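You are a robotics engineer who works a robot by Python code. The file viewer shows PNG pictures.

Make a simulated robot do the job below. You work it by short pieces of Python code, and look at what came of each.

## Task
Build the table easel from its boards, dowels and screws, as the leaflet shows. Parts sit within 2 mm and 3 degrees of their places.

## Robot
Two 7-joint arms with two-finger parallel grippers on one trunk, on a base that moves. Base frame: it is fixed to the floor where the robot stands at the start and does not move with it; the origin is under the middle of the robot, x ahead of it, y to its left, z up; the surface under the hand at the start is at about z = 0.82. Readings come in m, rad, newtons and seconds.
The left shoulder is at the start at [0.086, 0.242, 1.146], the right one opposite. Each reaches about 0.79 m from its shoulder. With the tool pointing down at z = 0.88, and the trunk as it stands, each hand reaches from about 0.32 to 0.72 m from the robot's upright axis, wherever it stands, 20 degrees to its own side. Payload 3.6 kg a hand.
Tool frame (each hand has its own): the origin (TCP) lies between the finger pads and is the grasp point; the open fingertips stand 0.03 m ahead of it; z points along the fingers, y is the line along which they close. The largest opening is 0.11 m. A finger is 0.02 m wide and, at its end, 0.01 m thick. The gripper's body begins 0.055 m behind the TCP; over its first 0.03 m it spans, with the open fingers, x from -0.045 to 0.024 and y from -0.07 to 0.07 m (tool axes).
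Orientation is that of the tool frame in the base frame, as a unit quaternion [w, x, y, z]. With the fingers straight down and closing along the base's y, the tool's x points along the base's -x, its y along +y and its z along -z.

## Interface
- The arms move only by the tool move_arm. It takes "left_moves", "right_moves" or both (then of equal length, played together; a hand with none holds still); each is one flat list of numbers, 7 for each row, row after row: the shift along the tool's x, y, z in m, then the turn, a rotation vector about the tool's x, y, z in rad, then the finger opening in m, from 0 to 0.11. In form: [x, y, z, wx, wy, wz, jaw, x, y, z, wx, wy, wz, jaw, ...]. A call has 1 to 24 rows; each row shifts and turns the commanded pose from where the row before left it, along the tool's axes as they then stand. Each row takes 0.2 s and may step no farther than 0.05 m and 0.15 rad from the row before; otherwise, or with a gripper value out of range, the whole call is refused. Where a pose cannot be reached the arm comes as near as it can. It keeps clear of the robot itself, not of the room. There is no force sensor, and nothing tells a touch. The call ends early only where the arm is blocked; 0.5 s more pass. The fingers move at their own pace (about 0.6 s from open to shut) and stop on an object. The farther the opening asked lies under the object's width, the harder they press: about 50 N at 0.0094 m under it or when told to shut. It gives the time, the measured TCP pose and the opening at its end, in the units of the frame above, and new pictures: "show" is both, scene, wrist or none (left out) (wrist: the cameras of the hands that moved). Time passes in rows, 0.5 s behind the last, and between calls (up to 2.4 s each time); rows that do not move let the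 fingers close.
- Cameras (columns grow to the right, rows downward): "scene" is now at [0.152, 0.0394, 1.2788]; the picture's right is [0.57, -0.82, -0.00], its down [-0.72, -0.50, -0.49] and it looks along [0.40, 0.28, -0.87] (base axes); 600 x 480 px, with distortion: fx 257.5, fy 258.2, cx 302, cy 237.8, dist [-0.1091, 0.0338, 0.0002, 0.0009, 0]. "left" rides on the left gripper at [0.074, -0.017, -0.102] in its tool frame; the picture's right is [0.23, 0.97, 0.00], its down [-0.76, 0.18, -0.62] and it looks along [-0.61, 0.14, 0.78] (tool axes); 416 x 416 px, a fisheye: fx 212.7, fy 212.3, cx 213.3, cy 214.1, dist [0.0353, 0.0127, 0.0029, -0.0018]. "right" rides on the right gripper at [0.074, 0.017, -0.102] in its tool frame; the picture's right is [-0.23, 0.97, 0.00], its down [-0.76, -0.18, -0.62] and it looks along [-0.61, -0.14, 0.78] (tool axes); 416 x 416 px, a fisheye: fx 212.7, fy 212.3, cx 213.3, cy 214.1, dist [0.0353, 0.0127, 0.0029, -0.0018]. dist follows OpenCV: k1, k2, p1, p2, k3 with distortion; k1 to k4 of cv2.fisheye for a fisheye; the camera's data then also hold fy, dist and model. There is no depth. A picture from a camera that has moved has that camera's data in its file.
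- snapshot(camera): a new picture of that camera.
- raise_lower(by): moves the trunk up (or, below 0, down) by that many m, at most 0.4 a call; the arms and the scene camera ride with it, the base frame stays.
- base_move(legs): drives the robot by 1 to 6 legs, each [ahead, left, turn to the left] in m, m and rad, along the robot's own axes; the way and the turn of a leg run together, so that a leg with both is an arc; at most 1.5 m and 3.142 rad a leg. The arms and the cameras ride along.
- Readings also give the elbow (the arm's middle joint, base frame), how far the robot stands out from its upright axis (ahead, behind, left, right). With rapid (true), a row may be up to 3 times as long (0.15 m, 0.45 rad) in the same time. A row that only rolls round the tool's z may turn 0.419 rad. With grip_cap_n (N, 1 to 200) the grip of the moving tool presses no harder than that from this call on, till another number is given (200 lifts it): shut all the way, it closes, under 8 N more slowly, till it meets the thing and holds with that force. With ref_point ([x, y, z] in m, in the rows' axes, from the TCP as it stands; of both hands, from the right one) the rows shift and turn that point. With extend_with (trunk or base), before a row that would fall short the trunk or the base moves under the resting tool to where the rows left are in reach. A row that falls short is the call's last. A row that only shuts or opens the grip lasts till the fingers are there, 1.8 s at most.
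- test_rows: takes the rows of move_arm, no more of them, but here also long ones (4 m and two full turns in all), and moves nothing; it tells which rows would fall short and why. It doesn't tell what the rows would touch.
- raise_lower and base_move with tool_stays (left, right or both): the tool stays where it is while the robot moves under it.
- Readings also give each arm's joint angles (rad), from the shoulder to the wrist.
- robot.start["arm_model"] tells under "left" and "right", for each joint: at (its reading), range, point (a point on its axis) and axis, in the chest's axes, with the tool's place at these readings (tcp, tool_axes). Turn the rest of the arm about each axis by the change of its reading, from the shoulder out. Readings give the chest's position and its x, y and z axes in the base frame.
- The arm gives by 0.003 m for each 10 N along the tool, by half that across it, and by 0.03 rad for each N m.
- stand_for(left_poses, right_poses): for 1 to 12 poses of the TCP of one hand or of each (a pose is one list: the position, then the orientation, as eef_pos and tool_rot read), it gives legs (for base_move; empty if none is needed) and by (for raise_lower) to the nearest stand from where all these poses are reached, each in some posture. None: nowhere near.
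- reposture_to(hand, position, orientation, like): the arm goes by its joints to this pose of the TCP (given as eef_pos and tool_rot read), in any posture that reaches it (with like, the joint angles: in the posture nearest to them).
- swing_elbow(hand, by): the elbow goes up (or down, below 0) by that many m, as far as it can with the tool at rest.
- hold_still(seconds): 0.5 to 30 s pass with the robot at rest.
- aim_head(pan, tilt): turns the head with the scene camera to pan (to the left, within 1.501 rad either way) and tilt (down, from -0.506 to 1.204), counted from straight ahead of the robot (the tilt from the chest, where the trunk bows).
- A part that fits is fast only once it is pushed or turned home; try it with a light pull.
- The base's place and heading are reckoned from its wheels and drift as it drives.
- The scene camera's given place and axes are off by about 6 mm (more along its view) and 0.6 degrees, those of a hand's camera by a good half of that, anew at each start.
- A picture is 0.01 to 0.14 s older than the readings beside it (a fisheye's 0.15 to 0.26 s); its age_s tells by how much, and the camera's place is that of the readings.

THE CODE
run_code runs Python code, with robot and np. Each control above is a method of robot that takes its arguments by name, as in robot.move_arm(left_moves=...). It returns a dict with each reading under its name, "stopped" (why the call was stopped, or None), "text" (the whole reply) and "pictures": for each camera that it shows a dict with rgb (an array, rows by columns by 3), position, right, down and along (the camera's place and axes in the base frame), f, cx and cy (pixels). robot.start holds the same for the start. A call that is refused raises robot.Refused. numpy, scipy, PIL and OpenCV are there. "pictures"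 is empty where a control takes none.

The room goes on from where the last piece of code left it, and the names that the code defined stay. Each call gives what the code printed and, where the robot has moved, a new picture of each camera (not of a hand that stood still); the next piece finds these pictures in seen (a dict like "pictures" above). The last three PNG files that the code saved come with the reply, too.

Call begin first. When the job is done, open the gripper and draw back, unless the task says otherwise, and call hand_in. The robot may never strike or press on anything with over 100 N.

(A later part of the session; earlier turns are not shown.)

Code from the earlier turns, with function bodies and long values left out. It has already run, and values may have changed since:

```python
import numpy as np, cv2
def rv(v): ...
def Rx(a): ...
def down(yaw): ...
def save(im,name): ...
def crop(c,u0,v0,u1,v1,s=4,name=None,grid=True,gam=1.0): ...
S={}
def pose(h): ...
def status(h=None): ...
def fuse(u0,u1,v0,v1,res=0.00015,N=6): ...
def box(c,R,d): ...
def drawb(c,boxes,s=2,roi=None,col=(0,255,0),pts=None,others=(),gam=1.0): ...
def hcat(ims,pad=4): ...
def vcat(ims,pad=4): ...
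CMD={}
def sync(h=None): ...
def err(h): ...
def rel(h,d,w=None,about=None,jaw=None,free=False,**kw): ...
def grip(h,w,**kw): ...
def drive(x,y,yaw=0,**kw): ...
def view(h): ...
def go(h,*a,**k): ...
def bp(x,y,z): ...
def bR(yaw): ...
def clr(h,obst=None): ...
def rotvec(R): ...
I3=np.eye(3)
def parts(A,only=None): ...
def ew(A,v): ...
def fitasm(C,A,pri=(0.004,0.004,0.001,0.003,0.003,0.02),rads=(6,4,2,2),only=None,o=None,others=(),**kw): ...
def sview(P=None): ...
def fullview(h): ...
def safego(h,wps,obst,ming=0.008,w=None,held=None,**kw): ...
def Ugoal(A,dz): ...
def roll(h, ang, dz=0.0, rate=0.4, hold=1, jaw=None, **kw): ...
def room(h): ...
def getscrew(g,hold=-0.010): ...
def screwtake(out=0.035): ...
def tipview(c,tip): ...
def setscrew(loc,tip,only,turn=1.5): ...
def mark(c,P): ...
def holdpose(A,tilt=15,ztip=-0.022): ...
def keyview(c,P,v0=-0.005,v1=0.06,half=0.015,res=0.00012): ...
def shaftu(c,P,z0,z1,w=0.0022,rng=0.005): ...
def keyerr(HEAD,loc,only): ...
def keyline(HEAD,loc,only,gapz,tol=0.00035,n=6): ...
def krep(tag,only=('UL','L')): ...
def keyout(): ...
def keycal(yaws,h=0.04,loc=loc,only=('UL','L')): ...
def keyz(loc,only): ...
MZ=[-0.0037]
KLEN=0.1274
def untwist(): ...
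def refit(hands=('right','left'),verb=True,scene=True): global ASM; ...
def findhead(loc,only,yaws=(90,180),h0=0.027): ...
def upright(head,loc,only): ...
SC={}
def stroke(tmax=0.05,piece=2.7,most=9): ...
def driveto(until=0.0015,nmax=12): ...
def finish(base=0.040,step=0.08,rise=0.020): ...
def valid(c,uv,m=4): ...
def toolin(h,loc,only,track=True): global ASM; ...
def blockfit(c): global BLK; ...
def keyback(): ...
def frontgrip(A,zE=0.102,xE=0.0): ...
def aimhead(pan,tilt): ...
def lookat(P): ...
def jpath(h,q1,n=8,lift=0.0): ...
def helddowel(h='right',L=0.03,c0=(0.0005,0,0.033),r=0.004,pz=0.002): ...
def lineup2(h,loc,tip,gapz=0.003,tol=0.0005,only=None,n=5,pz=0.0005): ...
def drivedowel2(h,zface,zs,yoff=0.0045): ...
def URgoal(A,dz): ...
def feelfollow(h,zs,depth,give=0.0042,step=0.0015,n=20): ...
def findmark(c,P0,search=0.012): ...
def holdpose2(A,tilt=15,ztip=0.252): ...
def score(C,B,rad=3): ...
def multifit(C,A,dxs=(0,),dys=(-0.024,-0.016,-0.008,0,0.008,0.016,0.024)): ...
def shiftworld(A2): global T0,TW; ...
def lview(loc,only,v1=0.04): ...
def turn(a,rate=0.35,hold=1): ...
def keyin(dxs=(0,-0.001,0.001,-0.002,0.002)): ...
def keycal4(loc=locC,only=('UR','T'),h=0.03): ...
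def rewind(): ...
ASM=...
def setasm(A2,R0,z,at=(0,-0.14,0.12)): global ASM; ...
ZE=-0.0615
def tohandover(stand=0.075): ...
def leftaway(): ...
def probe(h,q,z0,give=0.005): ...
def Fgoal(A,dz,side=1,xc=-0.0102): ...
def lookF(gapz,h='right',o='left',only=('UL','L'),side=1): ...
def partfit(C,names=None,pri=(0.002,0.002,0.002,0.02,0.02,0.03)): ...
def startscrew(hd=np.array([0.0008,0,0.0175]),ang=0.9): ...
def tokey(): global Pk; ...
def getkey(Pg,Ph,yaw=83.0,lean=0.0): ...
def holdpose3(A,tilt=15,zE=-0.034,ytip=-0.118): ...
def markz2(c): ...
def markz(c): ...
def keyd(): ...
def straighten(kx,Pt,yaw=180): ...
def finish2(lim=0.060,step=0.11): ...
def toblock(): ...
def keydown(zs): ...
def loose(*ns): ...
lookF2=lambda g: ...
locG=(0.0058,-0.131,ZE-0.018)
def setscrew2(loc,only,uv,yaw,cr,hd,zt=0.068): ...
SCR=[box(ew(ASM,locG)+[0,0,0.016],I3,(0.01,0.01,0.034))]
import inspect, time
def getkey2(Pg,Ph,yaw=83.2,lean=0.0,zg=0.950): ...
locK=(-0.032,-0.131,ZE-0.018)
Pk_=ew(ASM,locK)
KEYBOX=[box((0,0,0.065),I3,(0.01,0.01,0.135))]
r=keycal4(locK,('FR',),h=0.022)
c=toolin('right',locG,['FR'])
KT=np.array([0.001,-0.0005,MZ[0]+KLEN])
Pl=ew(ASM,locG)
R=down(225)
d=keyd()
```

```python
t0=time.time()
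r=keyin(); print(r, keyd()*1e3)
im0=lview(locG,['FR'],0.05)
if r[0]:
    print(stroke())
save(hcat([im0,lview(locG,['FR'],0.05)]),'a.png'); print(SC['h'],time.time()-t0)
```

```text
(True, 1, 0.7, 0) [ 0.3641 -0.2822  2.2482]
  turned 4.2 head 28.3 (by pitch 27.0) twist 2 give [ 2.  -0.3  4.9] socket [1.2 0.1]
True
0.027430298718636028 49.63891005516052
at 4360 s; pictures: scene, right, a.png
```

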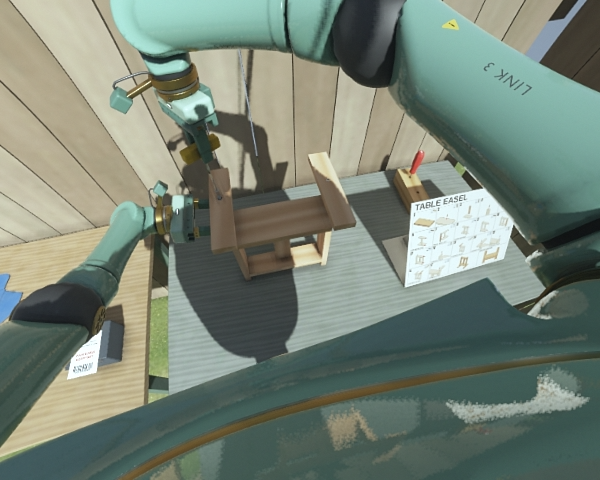

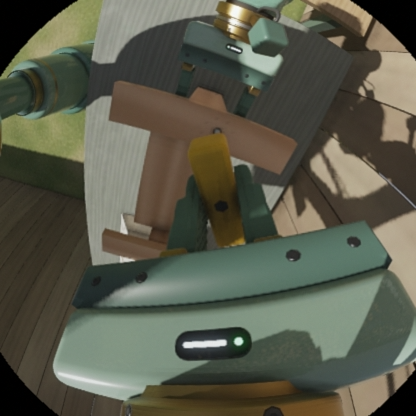

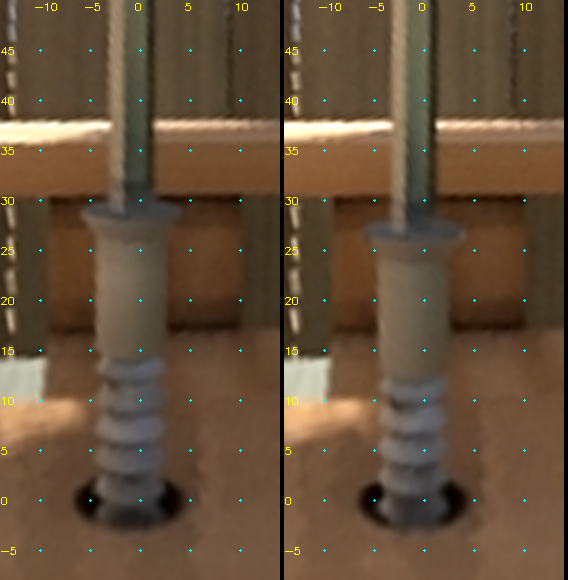

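```python
t0=time.time(); SC['h']=0.0271
print(driveto(until=0.004,nmax=4)); save(lview(locG,['FR'],0.04),'a.png'); print(SC['h'],MZ,time.time()-t0)
```

```text
(True, 2, 0.4, 0)  turned 4.9 head 25.8 (by pitch 24.7) twist 1 give [-1.2 -0.2  1.9] socket [ 1.2 -0.1]
(True, 3, 1.1, 0)  turned 4.2 head 23.7 (by pitch 23.1) twist 7 give [-0.7  0.1  1.7] socket [ 1.5 -0.3]
(True, 2, 0.4, 0)  turned 4.9 head 21.3 (by pitch 20.9) twist 17 give [0.4 2.  2.1] socket [ 1.2 -0.1]
(True, 3, 0, 0)  turned 5.3 head 18.8 (by pitch 18.5) twist 15 give [-0.3 -0.9  5.3] socket [ 0.  -0.5]
True
0.018637004320261243 [np.float64(-0.0012098572986299146)] 284.4675543308258
at 4420 s; pictures: scene, right, a.png
```

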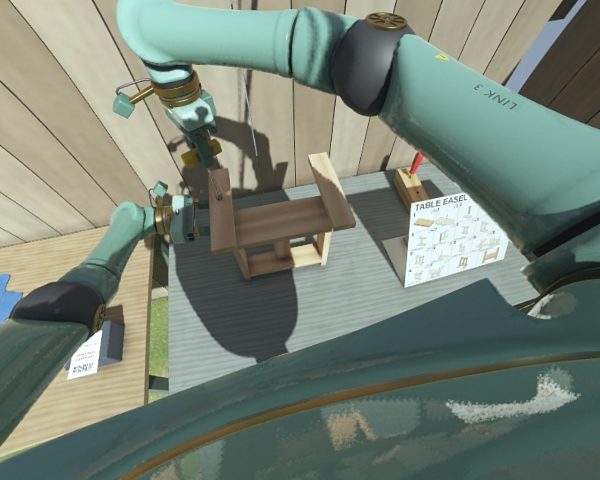

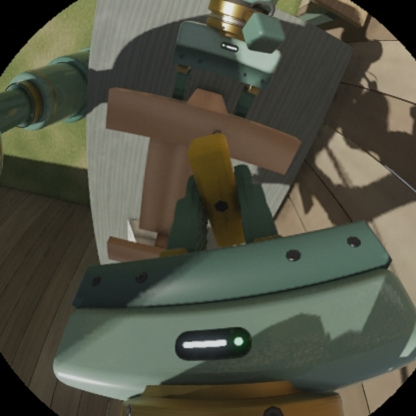

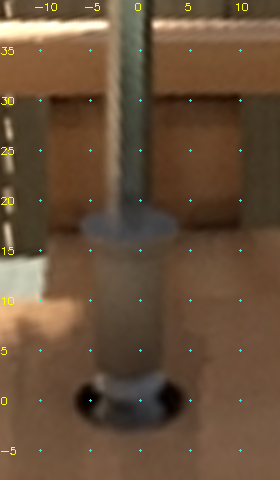

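```python
t0=time.time(); SC['h']=0.018
print(driveto(until=0.004,nmax=4)); save(lview(locG,['FR'],0.03),'a.png'); print(SC['h'],MZ,time.time()-t0)
```

```text
(True, 2, 0.4, 0)  turned 4.9 head 16.5 (by pitch 15.6) twist 21 give [ 0.  -0.6  3.3] socket [3.  0.5]
(True, 4, 0, 0)  turned 5.3 head 13.9 (by pitch 13.4) twist 22 give [-0.3 -0.4  4. ] socket [ 1.5 -0.6]
(True, 3, 0, 0)  turned 5.3 head 11.1 (by pitch 11.0) twist 30 give [-0.5 -0.6  3.7] socket [ 0.4 -0.8]
(True, 3, 0.4, 0)  turned 4.9 head 9.3 (by pitch 8.7) twist 17 give [-1.2 -0.4  5. ] socket [ 0.9 -0. ]
True
0.008931797820668596 [np.float64(-0.0014601860824105769)] 282.0059380531311
at 4476 s; pictures: scene, right, a.png
```

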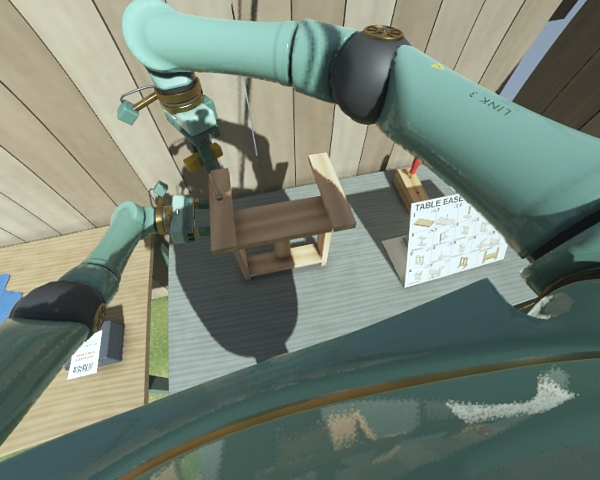

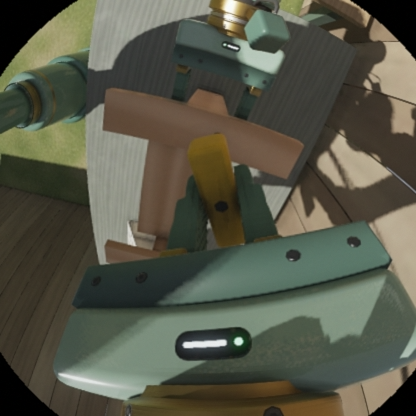

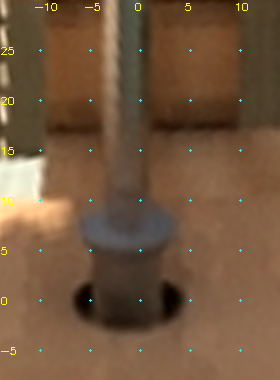

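```python
t0=time.time(); SC['h']=0.008
print(driveto(until=0.004,nmax=2)); save(lview(locG,['FR'],0.02),'a.png'); print(SC['h'],MZ,time.time()-t0)
```

```text
(True, 3, 0.4, 0)  turned 4.9 head 6.8 (by pitch 5.6) twist 29 give [-0.7 -0.2  4.7] socket [ 0.9 -0.4]
(True, 3, 0.4, 0)  turned 4.9 head 4.2 (by pitch 3.7) twist 34 give [-0.4 -1.2  4.8] socket [ 0.7 -0. ]
True
0.003849560204099301 [np.float64(-0.0014640210298087703)] 153.41223549842834
at 4505 s; pictures: scene, right, a.png
```

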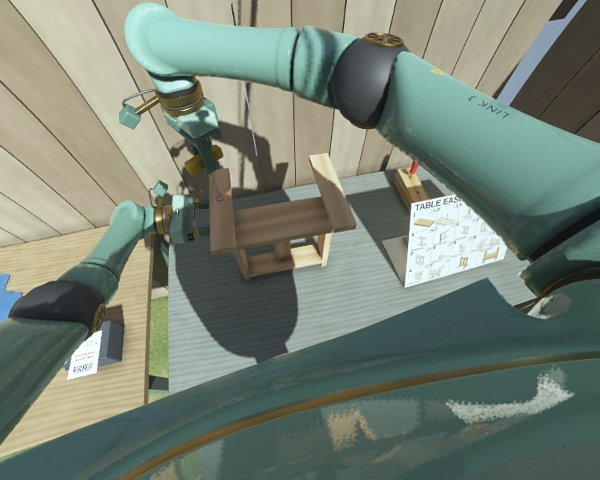

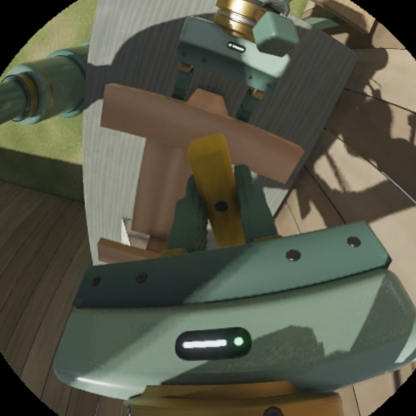

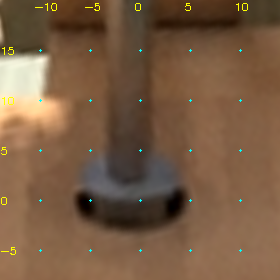

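```python
t0=time.time(); SC['h']=0.003
rewind(); r=keyin(); print(r)
hit=False
if r[0]: hit=finish2()
print(hit); save(lview(locG,['FR'],0.02),'a.png'); print(SC['h'],MZ,time.time()-t0)
```

```text
(True, 2, 0, 0)
  twist 43 41 40 38 39 43 43 37 41 39 39 37 38 42 40 43 44 45 43 44 38 44 41 42 42 37 44 43 42 41 40 43 44 44 44 46 42 48 41 37 43 43 41 45 45 46 39 39 | turned 5.1 by pitch 0.6 left [  5.  -0. -13.] 0.0212
False
0.0005744071303517423 [np.float64(-0.0014953371254632193)] 174.81019163131714
at 4541 s; pictures: scene, right, a.png
```

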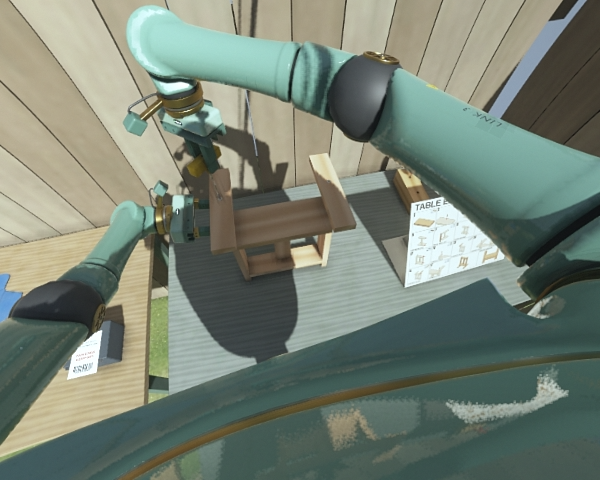

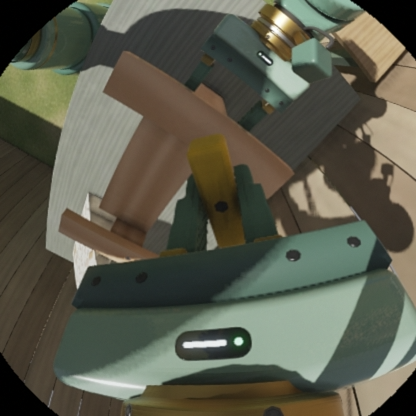

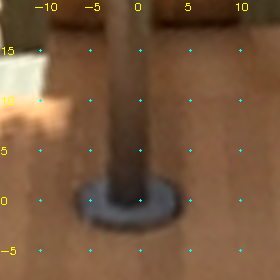

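```python
t0=time.time()
rewind(); r=keyin(); print(r)
hit=False
if r[0]: hit=finish2()
print(hit); save(lview(locG,['FR'],0.02),'a.png'); print(SC['h'],MZ,time.time()-t0)
```

```text
(True, 4, 0.4, 0)
  twist 40 49 59 57 65 | turned 0.4 by pitch 0.4 left [  2.  -7. -35.] 0.0211
True
0.00038341556581250944 [np.float64(-0.00167862146935537)] 74.09272384643555
at 4555 s; pictures: scene, right, a.png
```

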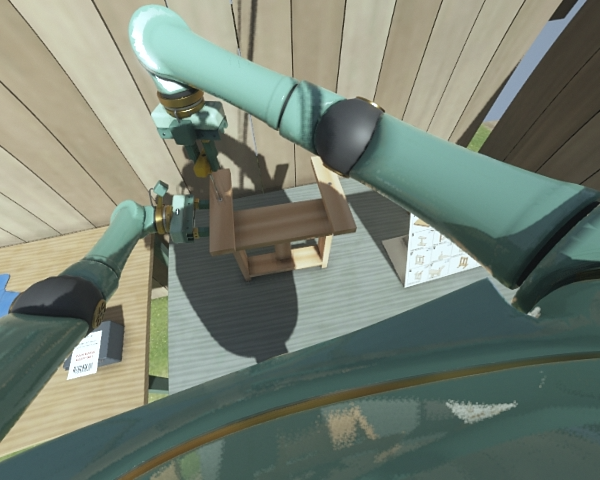

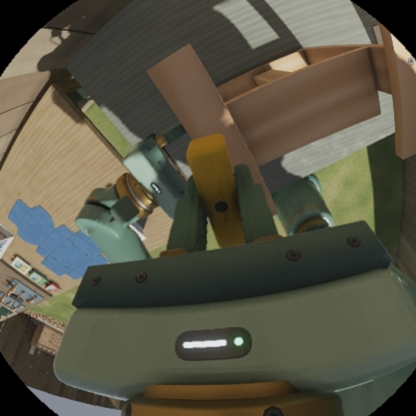

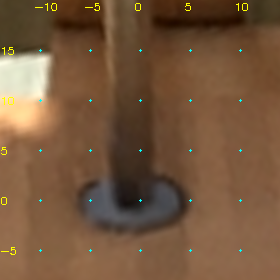

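```python
turn(0.04,0.15); print(err('right'),err('left'),S['right_width'])
untwist(); keyout(); SC.pop('anchor'); sync('right')
rel('right',(0,0,0.03),step=0.012,free=True,hold=2); print(markz(view('right')))
save(lview(locG,['FR'],0.02),'a.png'); status(); print(err('left'))
```

```text
(array([-0.001 ,  0.0011,  0.0051]), array([-0.0027,  0.0078,  0.0611])) (array([-0.0036, -0.0014,  0.0014]), array([ 0.0041, -0.0091, -0.0354])) 0.022
(np.float64(-0.001800000000000003), 0.2704097330570221)
left p [0.4981 0.3505 1.1386] x [-0.003 -0.213  0.977] z [-0.037 -0.976 -0.213] w 0.0675 q [ 0.84  0.08 -0.52  0.42  2.4  -1.79  1.77] elb [0.2435 0.5329 1.3097]
right p [0.5148 0.3305 1.3419] x [ 0.958 -0.286 -0.002] z [-0.002  0.001 -1.   ] w 0.0211 q [ 1.37 -0.16 -0.96  0.89  1.92 -2.45 -0.94] elb [0.3343 0.119  1.456 ]
t 4558.8 base [0.0001 0.2614 0.0887] chest [0.0004 0.2585 1.5   ] stopped None
(array([-0.0026, -0.0013,  0.0004]), array([ 0.0044,  0.003 , -0.0159]))
at 4559 s; pictures: scene, right, left, a.png
```

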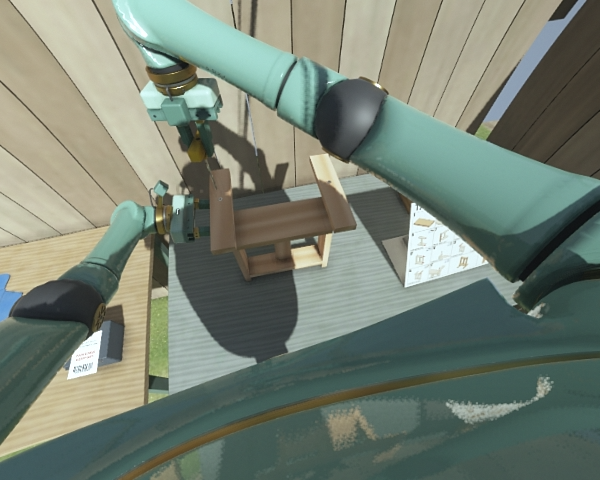

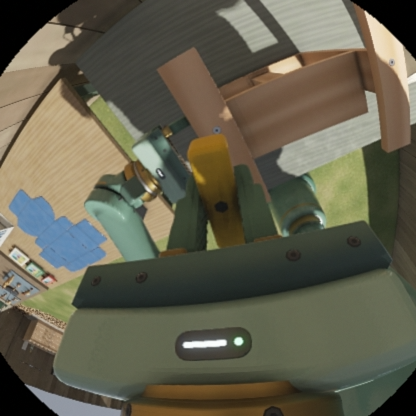

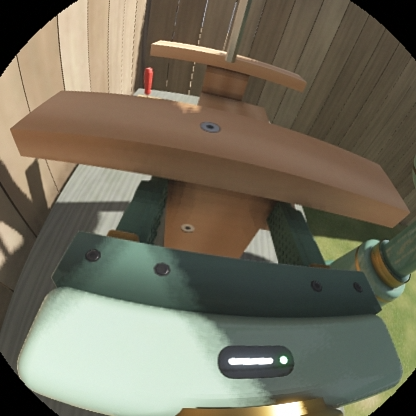

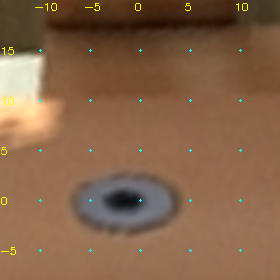

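```python
e,w=err('left'); CMD['left']=(CMD['left'][0]+0.9*e, rv(0.9*w)@CMD['left'][1]); rel('left',(0,0,0),hold=2); print(err('left'))
grip('left',0.096); 
R_=CMD['left'][1]; rel('left',-R_[:,2]*0.08,step=0.015,free=True,hold=2)
SCR=[]
rel('right',(0,0,0.04),step=0.02,free=True,hold=2)
C=[fullview('left')]
A2=fitasm(C,ASM,pri=(0.006,0.006,0.0007,0.002,0.002,0.03),rads=(7,4,2),inner=True,sp=0.004)
print((A2['p']-ASM['p'])*1e3, rotvec(A2['R']@ASM['R'].T)*1e3)
save(drawb(C[0],parts(A2),s=2),'a.png')
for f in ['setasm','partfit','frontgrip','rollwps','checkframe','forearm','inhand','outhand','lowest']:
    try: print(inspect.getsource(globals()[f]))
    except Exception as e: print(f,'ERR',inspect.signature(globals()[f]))
```

```text
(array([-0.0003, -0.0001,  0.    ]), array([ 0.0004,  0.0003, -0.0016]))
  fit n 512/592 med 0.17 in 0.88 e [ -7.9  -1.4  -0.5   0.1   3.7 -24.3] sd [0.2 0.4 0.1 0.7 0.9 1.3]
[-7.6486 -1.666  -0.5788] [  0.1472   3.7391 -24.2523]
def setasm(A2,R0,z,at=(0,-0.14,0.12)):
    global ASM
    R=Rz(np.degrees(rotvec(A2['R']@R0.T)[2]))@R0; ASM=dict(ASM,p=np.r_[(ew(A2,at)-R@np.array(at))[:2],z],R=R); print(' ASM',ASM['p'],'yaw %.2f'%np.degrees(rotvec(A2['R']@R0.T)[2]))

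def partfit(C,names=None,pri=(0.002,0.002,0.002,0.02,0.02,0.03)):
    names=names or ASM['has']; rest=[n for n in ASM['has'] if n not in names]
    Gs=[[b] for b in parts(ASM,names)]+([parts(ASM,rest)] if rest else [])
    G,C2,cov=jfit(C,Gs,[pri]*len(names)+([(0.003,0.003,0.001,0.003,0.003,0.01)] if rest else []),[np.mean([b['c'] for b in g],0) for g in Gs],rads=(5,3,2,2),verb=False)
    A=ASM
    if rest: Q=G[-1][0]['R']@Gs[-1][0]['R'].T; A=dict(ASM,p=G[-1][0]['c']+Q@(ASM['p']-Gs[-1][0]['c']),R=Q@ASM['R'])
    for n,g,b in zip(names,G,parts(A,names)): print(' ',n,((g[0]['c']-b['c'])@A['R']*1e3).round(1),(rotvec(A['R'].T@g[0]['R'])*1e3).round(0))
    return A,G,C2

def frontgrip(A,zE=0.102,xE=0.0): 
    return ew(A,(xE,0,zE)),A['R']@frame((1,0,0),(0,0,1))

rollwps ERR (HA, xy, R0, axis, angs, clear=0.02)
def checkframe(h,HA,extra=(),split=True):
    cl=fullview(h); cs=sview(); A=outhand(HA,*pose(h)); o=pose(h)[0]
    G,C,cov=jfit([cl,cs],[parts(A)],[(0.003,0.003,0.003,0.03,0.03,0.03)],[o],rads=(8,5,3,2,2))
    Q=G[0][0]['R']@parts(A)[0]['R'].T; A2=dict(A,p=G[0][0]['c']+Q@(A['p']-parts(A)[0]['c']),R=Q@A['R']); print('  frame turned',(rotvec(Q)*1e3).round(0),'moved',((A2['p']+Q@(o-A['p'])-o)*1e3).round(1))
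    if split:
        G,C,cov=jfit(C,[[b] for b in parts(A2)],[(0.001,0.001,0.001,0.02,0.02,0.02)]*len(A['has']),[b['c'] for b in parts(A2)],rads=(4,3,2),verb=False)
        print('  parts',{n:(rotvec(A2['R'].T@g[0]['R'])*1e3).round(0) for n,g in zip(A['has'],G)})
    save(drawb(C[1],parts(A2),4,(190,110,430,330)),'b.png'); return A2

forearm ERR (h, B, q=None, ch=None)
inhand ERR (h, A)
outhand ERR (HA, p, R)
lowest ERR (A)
at 4564 s; pictures: scene, right, left, a.png
```

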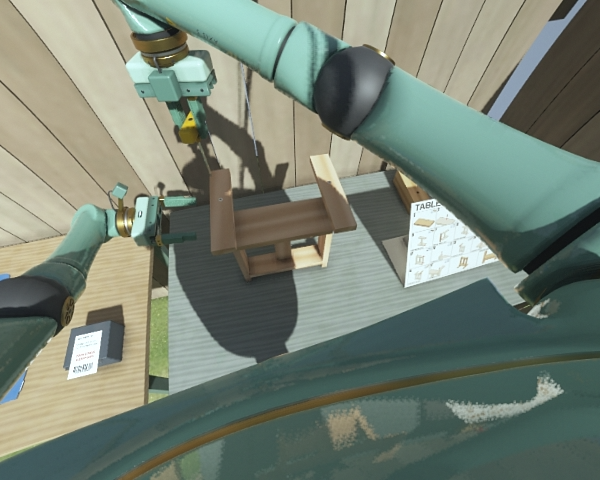

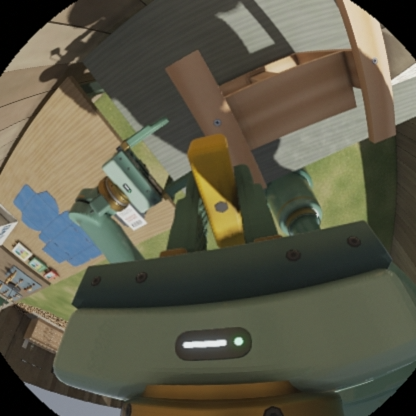

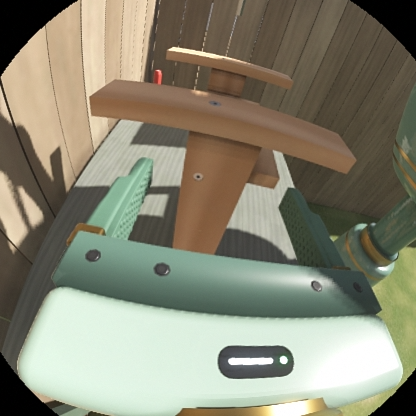

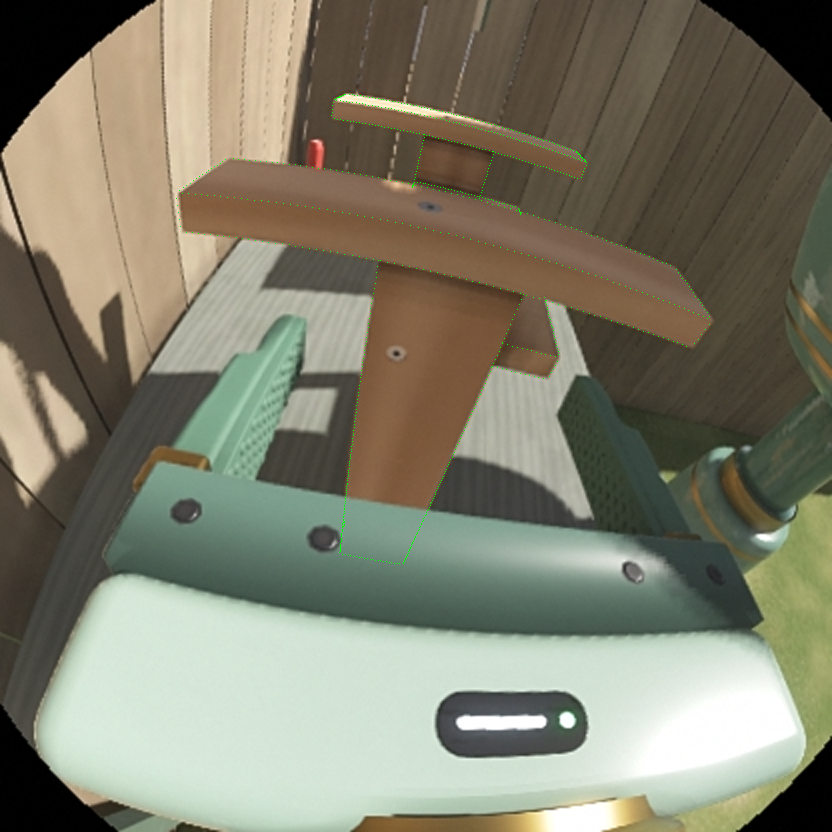

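```python
setasm(A2,Rx(180),ASM['p'][2])
print(ASM['R'].round(3))
A,G,C2=partfit([fullview('left'),sview()],['FR','FL'])
qhome=np.array([1.31,1.04,-1.56,2.24,1.88,-1.78,1.59])
W=jpath('left',qhome,8,0.01); W=[(a,b,0.06) for a,b in W]
safego('left',W,parts(ASM),step=0.035,hold=0)
safego('right',[((0.44,0.15,1.40),down(100)),(bp(0.38,-0.26,1.40),bR(35))],parts(ASM),step=0.035,held=KEYBOX)
status()
```

```text
ASM [0.5019 0.1997 1.1011] yaw -2.26
[[ 0.999 -0.039 -0.   ]
 [-0.039 -0.999 -0.   ]
 [ 0.     0.    -1.   ]]
  FR [-1.   0.1  0.7] [ 2. -3. -2.]
  FL [-0.7  0.1  1. ] [-10.  -4.   4.]
  path: parts 0.047 other hand 0.073 table 0.313 arm 0.107 ik 0.0003 [ 0.7   0.9  -0.84  2.24  2.02 -2.34  1.78]
  path: parts 0.070 other hand 0.169 table 0.431 arm 0.205 ik 0.0003 [ 1.81  1.   -1.56  2.02  2.5  -2.11  1.15]
left p [0.3043 0.5223 1.2299] x [-0.997  0.074 -0.013] z [ 0.013 -0.009 -1.   ] w 0.0596 q [ 0.71  0.91 -0.86  2.25  2.   -2.31  1.78] elb [0.13   0.7467 1.3523]
right p [0.4035 0.037  1.3998] x [-0.76  -0.65  -0.003] z [ 0.004 -0.001 -1.   ] w 0.0211 q [ 1.83  0.99 -1.58  2.01  2.48 -2.09  1.12] elb [ 0.2524 -0.2074  1.5484]
t 4573.3 base [0.0002 0.2614 0.0887] chest [0.0023 0.2587 1.5008] stopped None
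at 4573 s; pictures: scene, right, left
```

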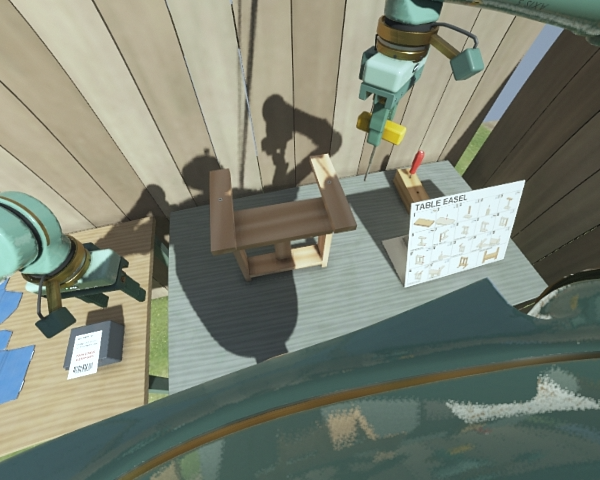

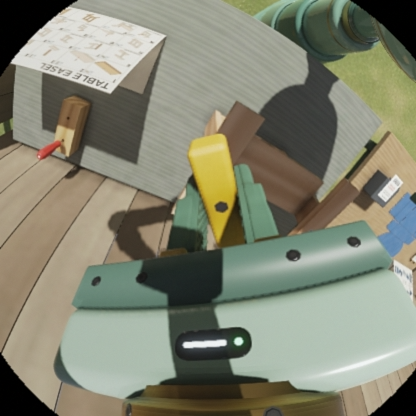

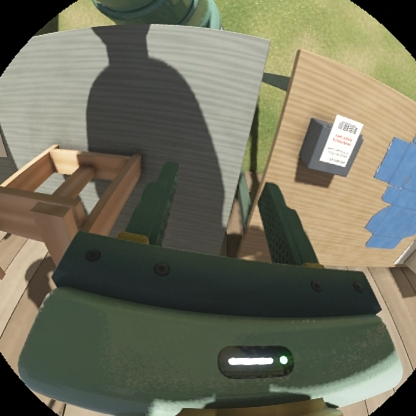

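```python
toblock(); status()
C=[sview()]
A2=multifit(C,ASM,dxs=(0,),dys=(-0.016,-0.008,0,0.008,0.016)); shiftworld(A2)
print(markz(view('right')))
```

```text
path: parts 0.145 other hand 0.367 table 0.396 arm 0.263 ik 0.0000 [ 0.91  0.96 -0.91  2.26  2.23 -2.38  1.86]
  path: parts 0.189 other hand 0.367 table 0.550 arm 0.357 ik 0.0000 [ 1.83  1.   -1.58  2.01  2.5  -2.09  1.13]
left p [0.0172 0.2537 1.2291] x [-0.764 -0.645  0.004] z [ 0.002 -0.008 -1.   ] w 0.0215 q [ 1.35  1.06 -1.42  2.27  2.09 -1.95  1.66] elb [-0.264   0.3163  1.4136]
right p [ 0.4334 -0.0284  1.3488] x [-0.09  -0.996 -0.002] z [ 0.003  0.002 -1.   ] w 0.0211 q [ 1.93  1.   -1.69  2.03  2.48 -2.01  1.08] elb [ 0.4957 -0.3095  1.5118]
t 4581.2 base [-0.0104 -0.1509  0.8667] chest [-0.0065 -0.1515  1.4501] stopped None
  multifit 0.69(2,-4) 0.69(2,-4) 0.69(2,-4) 0.69(2,-4) 0.69(2,-4)
  world moved [-2.4  4. ] turn 4.8
(np.float64(-0.001800000000000003), 0.26023632287979126)
at 4581 s; pictures: scene, right, left
```

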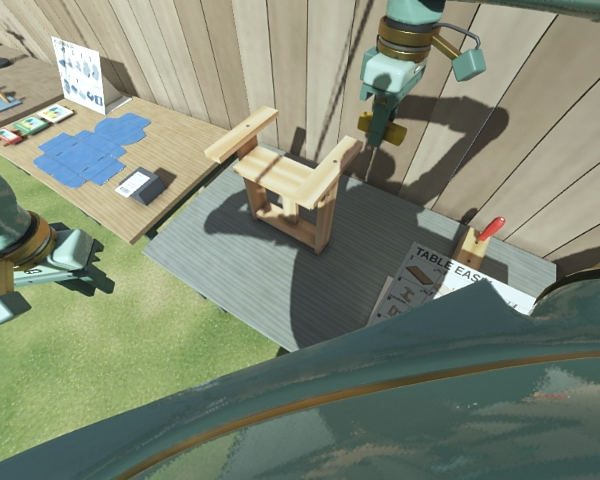

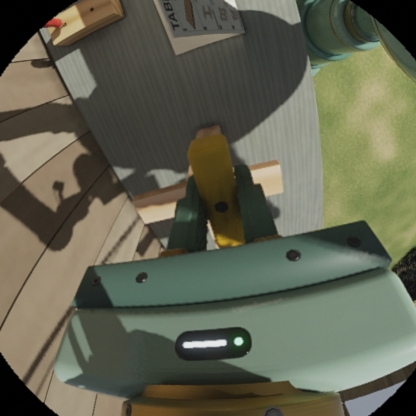

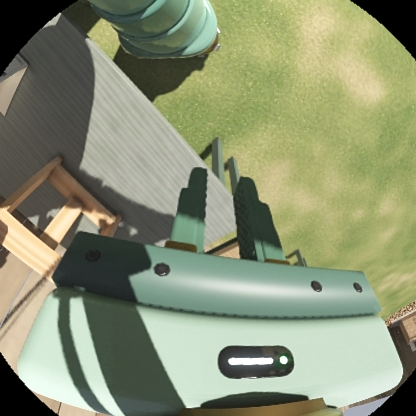

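```python
MZ[0]=-0.0018; KT=np.array([0.001,-0.0005,MZ[0]+KLEN])
zs=keyback(); print(zs, err('right')); c=view('right'); save(crop(c,110,60,330,280,3,gam=0.8),'a.png')
```

```text
path: parts 0.048 other hand 0.384 table 0.117 arm 0.186 ik 0.0000 [ 1.93  1.65 -2.54  1.41  1.95 -1.12 -0.51]
  right arm clear 0.186 [ 1.76  1.63 -2.41  1.42  1.97 -1.07 -0.53] [ 0.433 -0.487  1.432]
mark -3.0000000000000027 0.2899622321128845
  fit n 171/172 med 0.13 in 0.88 e [-4.   6.  -0.   0.5  0.1  4.9] sd [0.2 0.1 0.4 1.8 2.  2.2]
[ -5.6078   6.2865 -57.217 ]
  fit n 166/168 med 0.12 in 0.89 e [ 1.  -0.3  0.   1.2 -0.   0.7] sd [0.2 0.1 0.4 1.7 2.  1.9]
[-0.3305 -0.7605 -5.4121]
  depth/give -3.6/-0.3 -2.0/0.1 -0.5/0.6 -0.4/2.5 -0.4/4.5
  depth/give -1.1/-0.3 -0.9/1.5 -0.3/2.9 -0.2/4.8
  depth/give -1.5/0.3 1.4/-0.6 3.2/-0.4 6.6/-1.8 6.6/0.2 8.2/0.6
1.0123878864225753 (array([0.0028, 0.0015, 0.0006]), array([-0.0005, -0.0008, -0.0025]))
at 4599 s; pictures: scene, right, a.png
```

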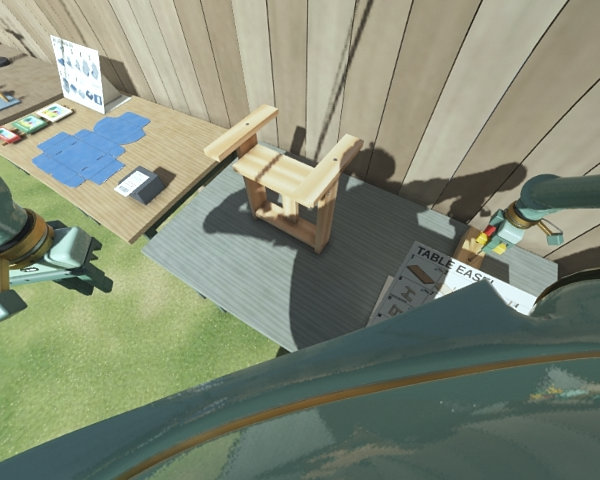

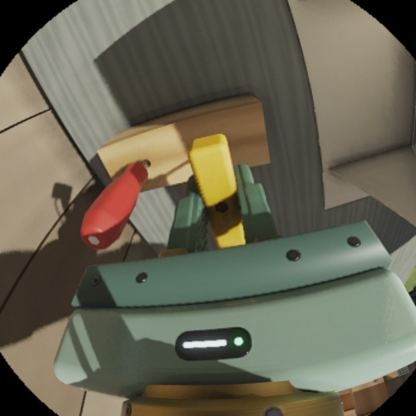

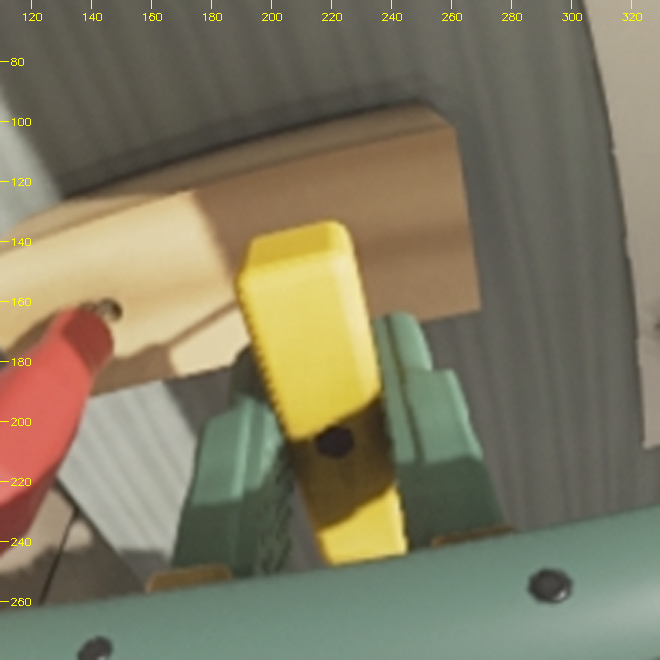

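```python
e=err('right')[0]; rel('right',(e[0]*0.7,e[1]*0.7,-0.012),step=0.006,hold=1); e=err('right')[0]; print(e*1e3)
rel('right',(e[0]*0.6,e[1]*0.6,-0.012),step=0.006,hold=1); e=err('right')[0]; print(e*1e3)
rel('right',(e[0]*0.6,e[1]*0.6,0),hold=0)
keydown(zs); status()
```

```text
[ 0.5853  1.2613 -1.2   ]
[0.9618 0.4833 0.2   ]
[ 0.5573  1.3976 -1.3879]
  depth/give 56.3/0.7 58.6/0.4 58.3/2.7
  path: parts 0.102 other hand 0.444 table 0.183 arm 0.159 ik 0.0000 [ 1.62  1.25 -1.31  2.11  2.57 -2.29  1.2 ]
  right arm clear 0.310 [ 1.54  1.25 -1.25  2.12  2.54 -2.29  1.19] [ 0.493 -0.378  1.458]
left p [0.0167 0.2541 1.2279] x [-0.762 -0.648  0.005] z [-0.001 -0.006 -1.   ] w 0.0215 q [ 1.35  1.06 -1.44  2.26  2.07 -1.93  1.65] elb [-0.2641  0.3193  1.417 ]
right p [ 0.4714 -0.0995  1.3394] x [-0.175 -0.985  0.003] z [ 0.002 -0.003 -1.   ] w 0.0222 q [ 1.54  1.25 -1.25  2.12  2.54 -2.29  1.19] elb [ 0.4932 -0.3783  1.4578]
t 4611.1 base [-0.0111 -0.1494  0.8715] chest [-0.0058 -0.15    1.4539] stopped None
at 4611 s; pictures: scene, right, a.png
```

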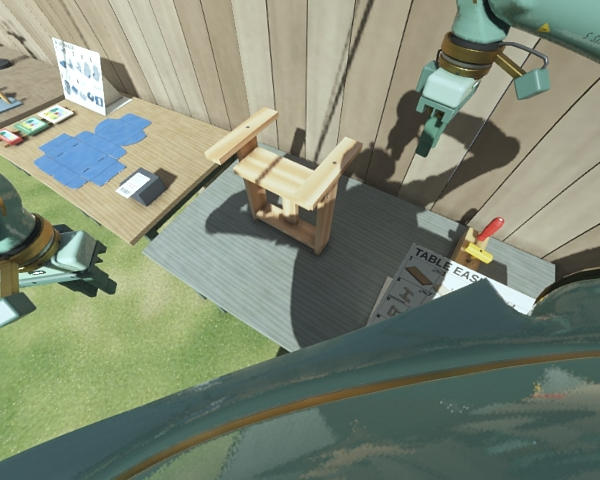

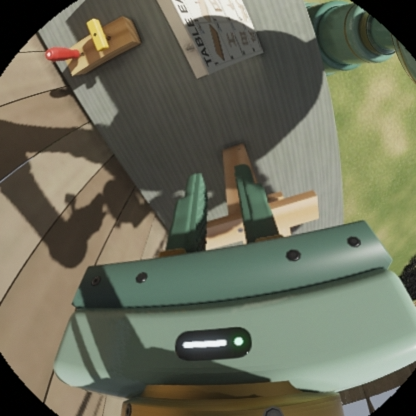

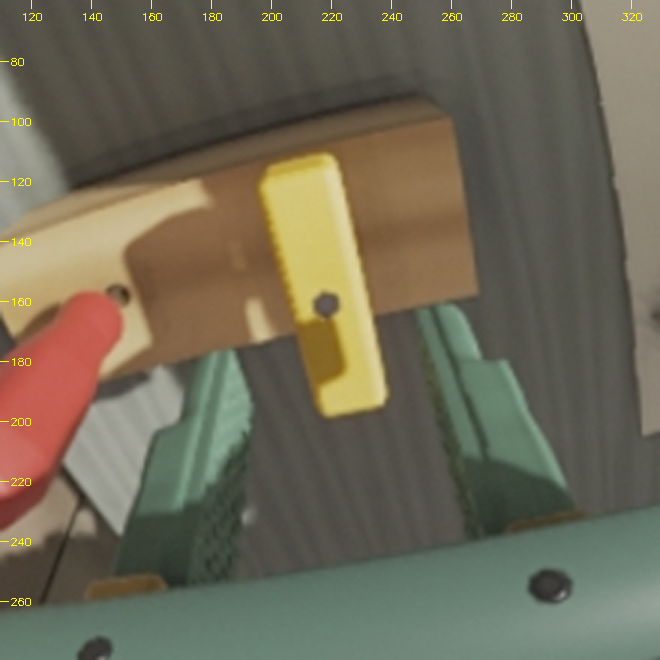

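```python
try:
    im=fuse(-0.002,0.41,0.205,0.30,res=0.0004,N=3) if False else None
    rows=[]
    for row in range(4):
        ims=[]
        for col in range(5):
            u0=0.0815*col; v1=0.276-0.066*row
            try: ims.append(fuse(u0-0.002,u0+0.0835,v1-0.068,v1+0.002,res=0.00022,N=4))
            except Exception as e: ims.append(np.zeros((318,389,3),np.uint8))
        rows.append(hcat(ims))
    save(vcat(rows[:2]),'a.png'); save(vcat(rows[2:]),'b.png')
except Exception as e: print(e)
```

```text
at 4611 s; pictures: a.png, b.png
```

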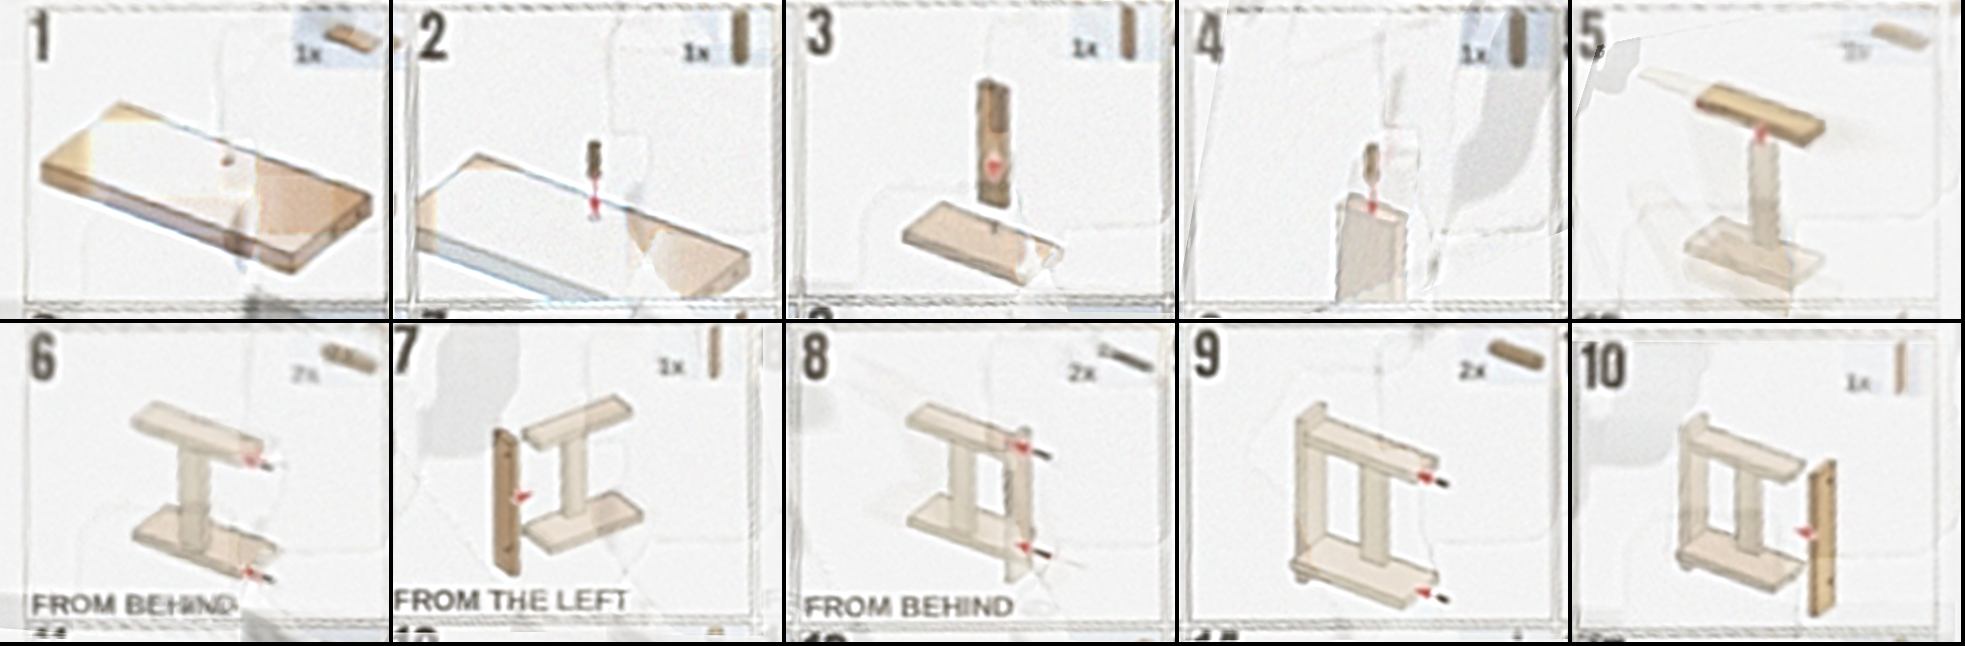

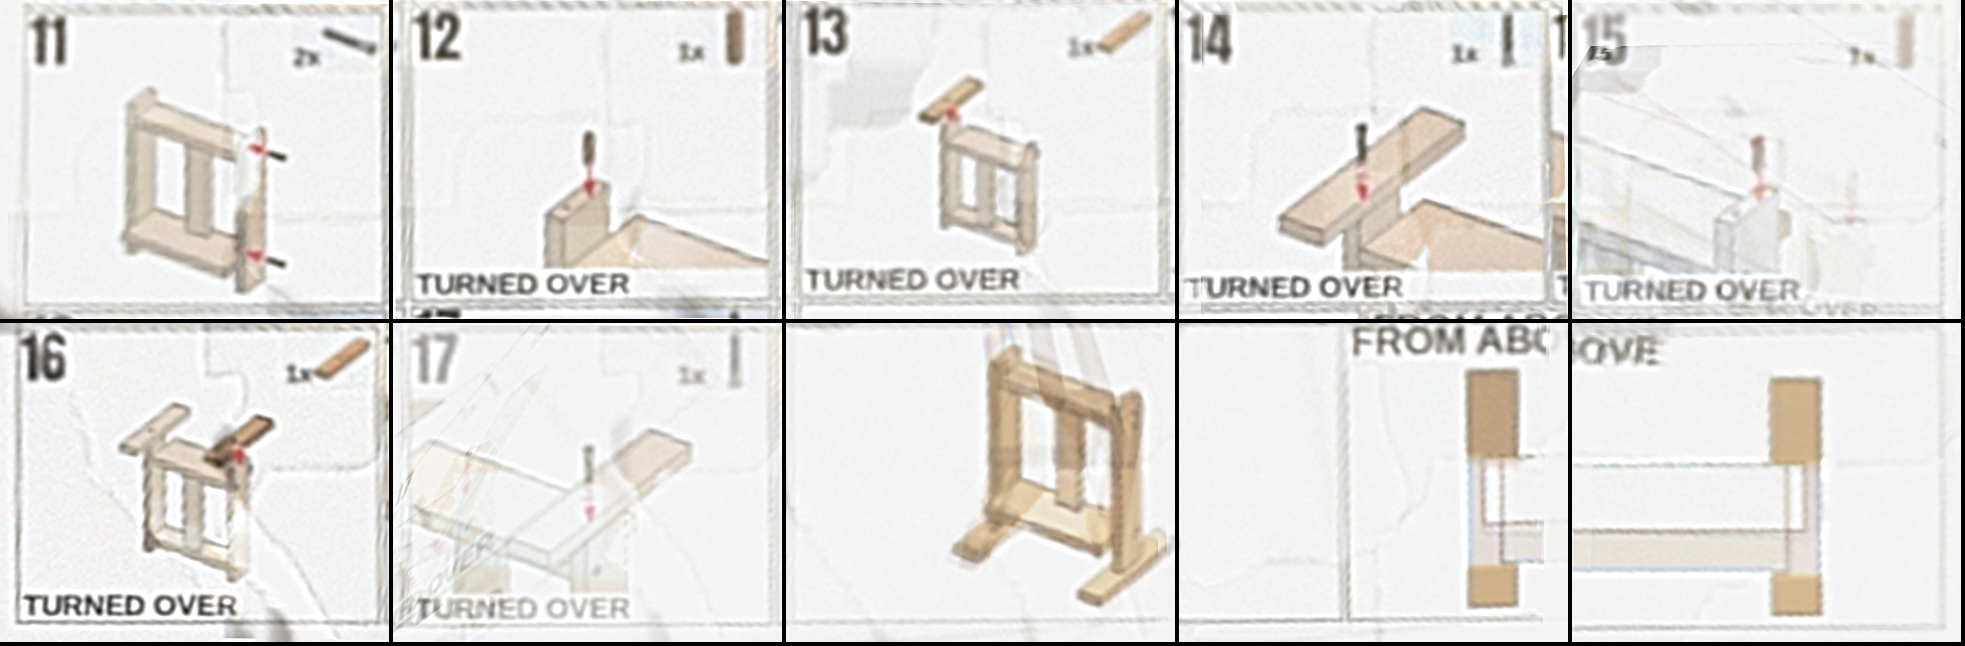

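```python
safego('right',[(bp(0.33,-0.30,1.36),bR(35),0.022)],parts(ASM),step=0.035)
drive(-0.12,0.15,-15); status()
C=[sview(),fullview('left')]
A2=multifit(C,ASM,dxs=(-0.008,0,0.008),dys=(-0.016,-0.008,0,0.008,0.016)); shiftworld(A2)
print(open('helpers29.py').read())
import subprocess
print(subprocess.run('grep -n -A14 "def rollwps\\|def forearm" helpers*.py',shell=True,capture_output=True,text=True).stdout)
```

```text
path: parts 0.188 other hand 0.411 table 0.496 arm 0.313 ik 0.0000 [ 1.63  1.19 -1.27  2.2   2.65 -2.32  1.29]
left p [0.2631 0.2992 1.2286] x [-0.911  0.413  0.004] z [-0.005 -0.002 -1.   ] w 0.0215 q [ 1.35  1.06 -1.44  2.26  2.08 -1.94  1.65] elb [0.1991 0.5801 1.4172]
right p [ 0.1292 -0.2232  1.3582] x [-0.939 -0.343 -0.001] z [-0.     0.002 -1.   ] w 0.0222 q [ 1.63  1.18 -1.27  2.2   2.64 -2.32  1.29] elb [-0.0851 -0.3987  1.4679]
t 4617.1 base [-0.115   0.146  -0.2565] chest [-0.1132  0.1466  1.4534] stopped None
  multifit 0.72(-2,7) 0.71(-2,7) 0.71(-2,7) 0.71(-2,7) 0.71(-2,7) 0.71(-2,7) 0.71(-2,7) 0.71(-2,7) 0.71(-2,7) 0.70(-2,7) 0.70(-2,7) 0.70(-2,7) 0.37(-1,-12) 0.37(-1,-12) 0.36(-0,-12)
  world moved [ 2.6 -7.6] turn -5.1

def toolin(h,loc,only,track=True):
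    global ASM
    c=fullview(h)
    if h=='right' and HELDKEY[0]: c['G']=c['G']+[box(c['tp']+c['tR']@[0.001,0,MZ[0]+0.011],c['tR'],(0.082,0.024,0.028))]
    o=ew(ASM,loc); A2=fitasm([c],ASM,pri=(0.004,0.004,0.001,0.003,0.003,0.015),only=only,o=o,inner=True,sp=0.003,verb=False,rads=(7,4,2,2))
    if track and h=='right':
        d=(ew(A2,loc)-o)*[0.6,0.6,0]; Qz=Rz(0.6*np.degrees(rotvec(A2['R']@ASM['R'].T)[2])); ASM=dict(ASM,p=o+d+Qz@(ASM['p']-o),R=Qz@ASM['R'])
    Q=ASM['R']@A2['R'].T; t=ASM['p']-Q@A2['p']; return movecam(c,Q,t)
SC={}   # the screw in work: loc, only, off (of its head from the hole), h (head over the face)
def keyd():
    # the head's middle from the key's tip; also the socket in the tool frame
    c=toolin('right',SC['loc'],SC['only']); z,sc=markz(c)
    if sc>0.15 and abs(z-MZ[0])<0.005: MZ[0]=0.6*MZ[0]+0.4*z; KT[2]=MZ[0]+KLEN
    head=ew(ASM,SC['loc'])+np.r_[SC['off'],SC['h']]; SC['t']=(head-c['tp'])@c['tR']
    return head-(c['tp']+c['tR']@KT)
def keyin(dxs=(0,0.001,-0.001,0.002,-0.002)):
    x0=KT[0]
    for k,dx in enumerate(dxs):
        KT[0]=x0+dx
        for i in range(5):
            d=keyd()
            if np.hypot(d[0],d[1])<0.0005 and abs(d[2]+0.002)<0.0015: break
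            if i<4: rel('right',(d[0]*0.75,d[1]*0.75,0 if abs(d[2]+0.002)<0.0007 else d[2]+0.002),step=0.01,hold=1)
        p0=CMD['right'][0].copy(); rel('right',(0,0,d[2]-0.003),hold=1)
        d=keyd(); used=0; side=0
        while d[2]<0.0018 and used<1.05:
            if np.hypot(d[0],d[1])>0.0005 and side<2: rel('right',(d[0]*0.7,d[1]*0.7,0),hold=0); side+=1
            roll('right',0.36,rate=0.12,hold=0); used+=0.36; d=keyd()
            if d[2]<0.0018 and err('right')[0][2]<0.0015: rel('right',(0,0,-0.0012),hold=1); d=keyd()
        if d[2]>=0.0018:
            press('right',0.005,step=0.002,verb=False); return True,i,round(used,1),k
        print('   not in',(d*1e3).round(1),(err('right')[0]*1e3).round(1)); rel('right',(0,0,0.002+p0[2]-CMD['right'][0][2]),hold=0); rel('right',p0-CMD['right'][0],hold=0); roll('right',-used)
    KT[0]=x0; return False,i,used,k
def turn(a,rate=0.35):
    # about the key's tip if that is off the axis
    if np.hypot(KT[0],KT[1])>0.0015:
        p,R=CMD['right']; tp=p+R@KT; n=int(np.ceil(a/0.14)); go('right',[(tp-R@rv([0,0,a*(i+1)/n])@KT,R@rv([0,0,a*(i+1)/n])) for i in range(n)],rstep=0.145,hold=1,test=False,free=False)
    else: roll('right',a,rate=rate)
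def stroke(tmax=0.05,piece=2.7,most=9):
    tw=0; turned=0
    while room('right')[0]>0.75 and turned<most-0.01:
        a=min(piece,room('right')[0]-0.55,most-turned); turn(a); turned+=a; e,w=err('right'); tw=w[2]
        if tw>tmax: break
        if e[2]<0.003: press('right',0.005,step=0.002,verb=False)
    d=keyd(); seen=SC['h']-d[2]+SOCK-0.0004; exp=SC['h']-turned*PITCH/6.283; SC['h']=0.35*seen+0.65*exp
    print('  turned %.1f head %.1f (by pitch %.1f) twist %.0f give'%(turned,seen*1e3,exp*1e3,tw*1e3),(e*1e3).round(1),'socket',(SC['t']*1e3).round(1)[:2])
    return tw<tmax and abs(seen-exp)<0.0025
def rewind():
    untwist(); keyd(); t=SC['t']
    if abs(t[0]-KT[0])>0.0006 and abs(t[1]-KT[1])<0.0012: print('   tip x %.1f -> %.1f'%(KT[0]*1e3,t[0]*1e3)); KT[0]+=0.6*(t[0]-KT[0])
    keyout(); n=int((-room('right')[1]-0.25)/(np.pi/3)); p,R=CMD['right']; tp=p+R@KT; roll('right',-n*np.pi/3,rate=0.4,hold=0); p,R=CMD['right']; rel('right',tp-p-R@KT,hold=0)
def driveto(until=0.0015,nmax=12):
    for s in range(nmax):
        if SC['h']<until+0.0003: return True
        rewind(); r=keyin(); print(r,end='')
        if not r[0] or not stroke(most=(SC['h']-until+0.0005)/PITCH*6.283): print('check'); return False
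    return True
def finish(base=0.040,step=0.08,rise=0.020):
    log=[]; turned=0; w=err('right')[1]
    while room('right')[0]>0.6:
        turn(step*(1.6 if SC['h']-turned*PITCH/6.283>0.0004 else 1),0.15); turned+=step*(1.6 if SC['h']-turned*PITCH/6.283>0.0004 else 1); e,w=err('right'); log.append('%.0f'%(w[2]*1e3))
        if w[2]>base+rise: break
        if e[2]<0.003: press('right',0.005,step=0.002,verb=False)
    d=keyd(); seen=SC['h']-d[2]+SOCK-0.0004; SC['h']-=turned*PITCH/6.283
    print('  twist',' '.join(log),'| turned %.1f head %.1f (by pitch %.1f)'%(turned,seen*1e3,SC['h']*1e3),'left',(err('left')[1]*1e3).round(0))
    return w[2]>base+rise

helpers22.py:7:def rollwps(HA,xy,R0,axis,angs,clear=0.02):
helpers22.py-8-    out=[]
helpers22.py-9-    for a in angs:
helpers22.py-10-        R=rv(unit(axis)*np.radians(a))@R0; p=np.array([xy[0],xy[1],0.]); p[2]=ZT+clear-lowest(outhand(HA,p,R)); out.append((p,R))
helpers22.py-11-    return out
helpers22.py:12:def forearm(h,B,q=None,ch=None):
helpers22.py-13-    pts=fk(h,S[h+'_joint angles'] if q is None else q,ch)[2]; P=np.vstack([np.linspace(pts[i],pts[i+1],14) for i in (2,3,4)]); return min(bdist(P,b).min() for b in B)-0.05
at 4617 s; pictures: scene, right, left
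```

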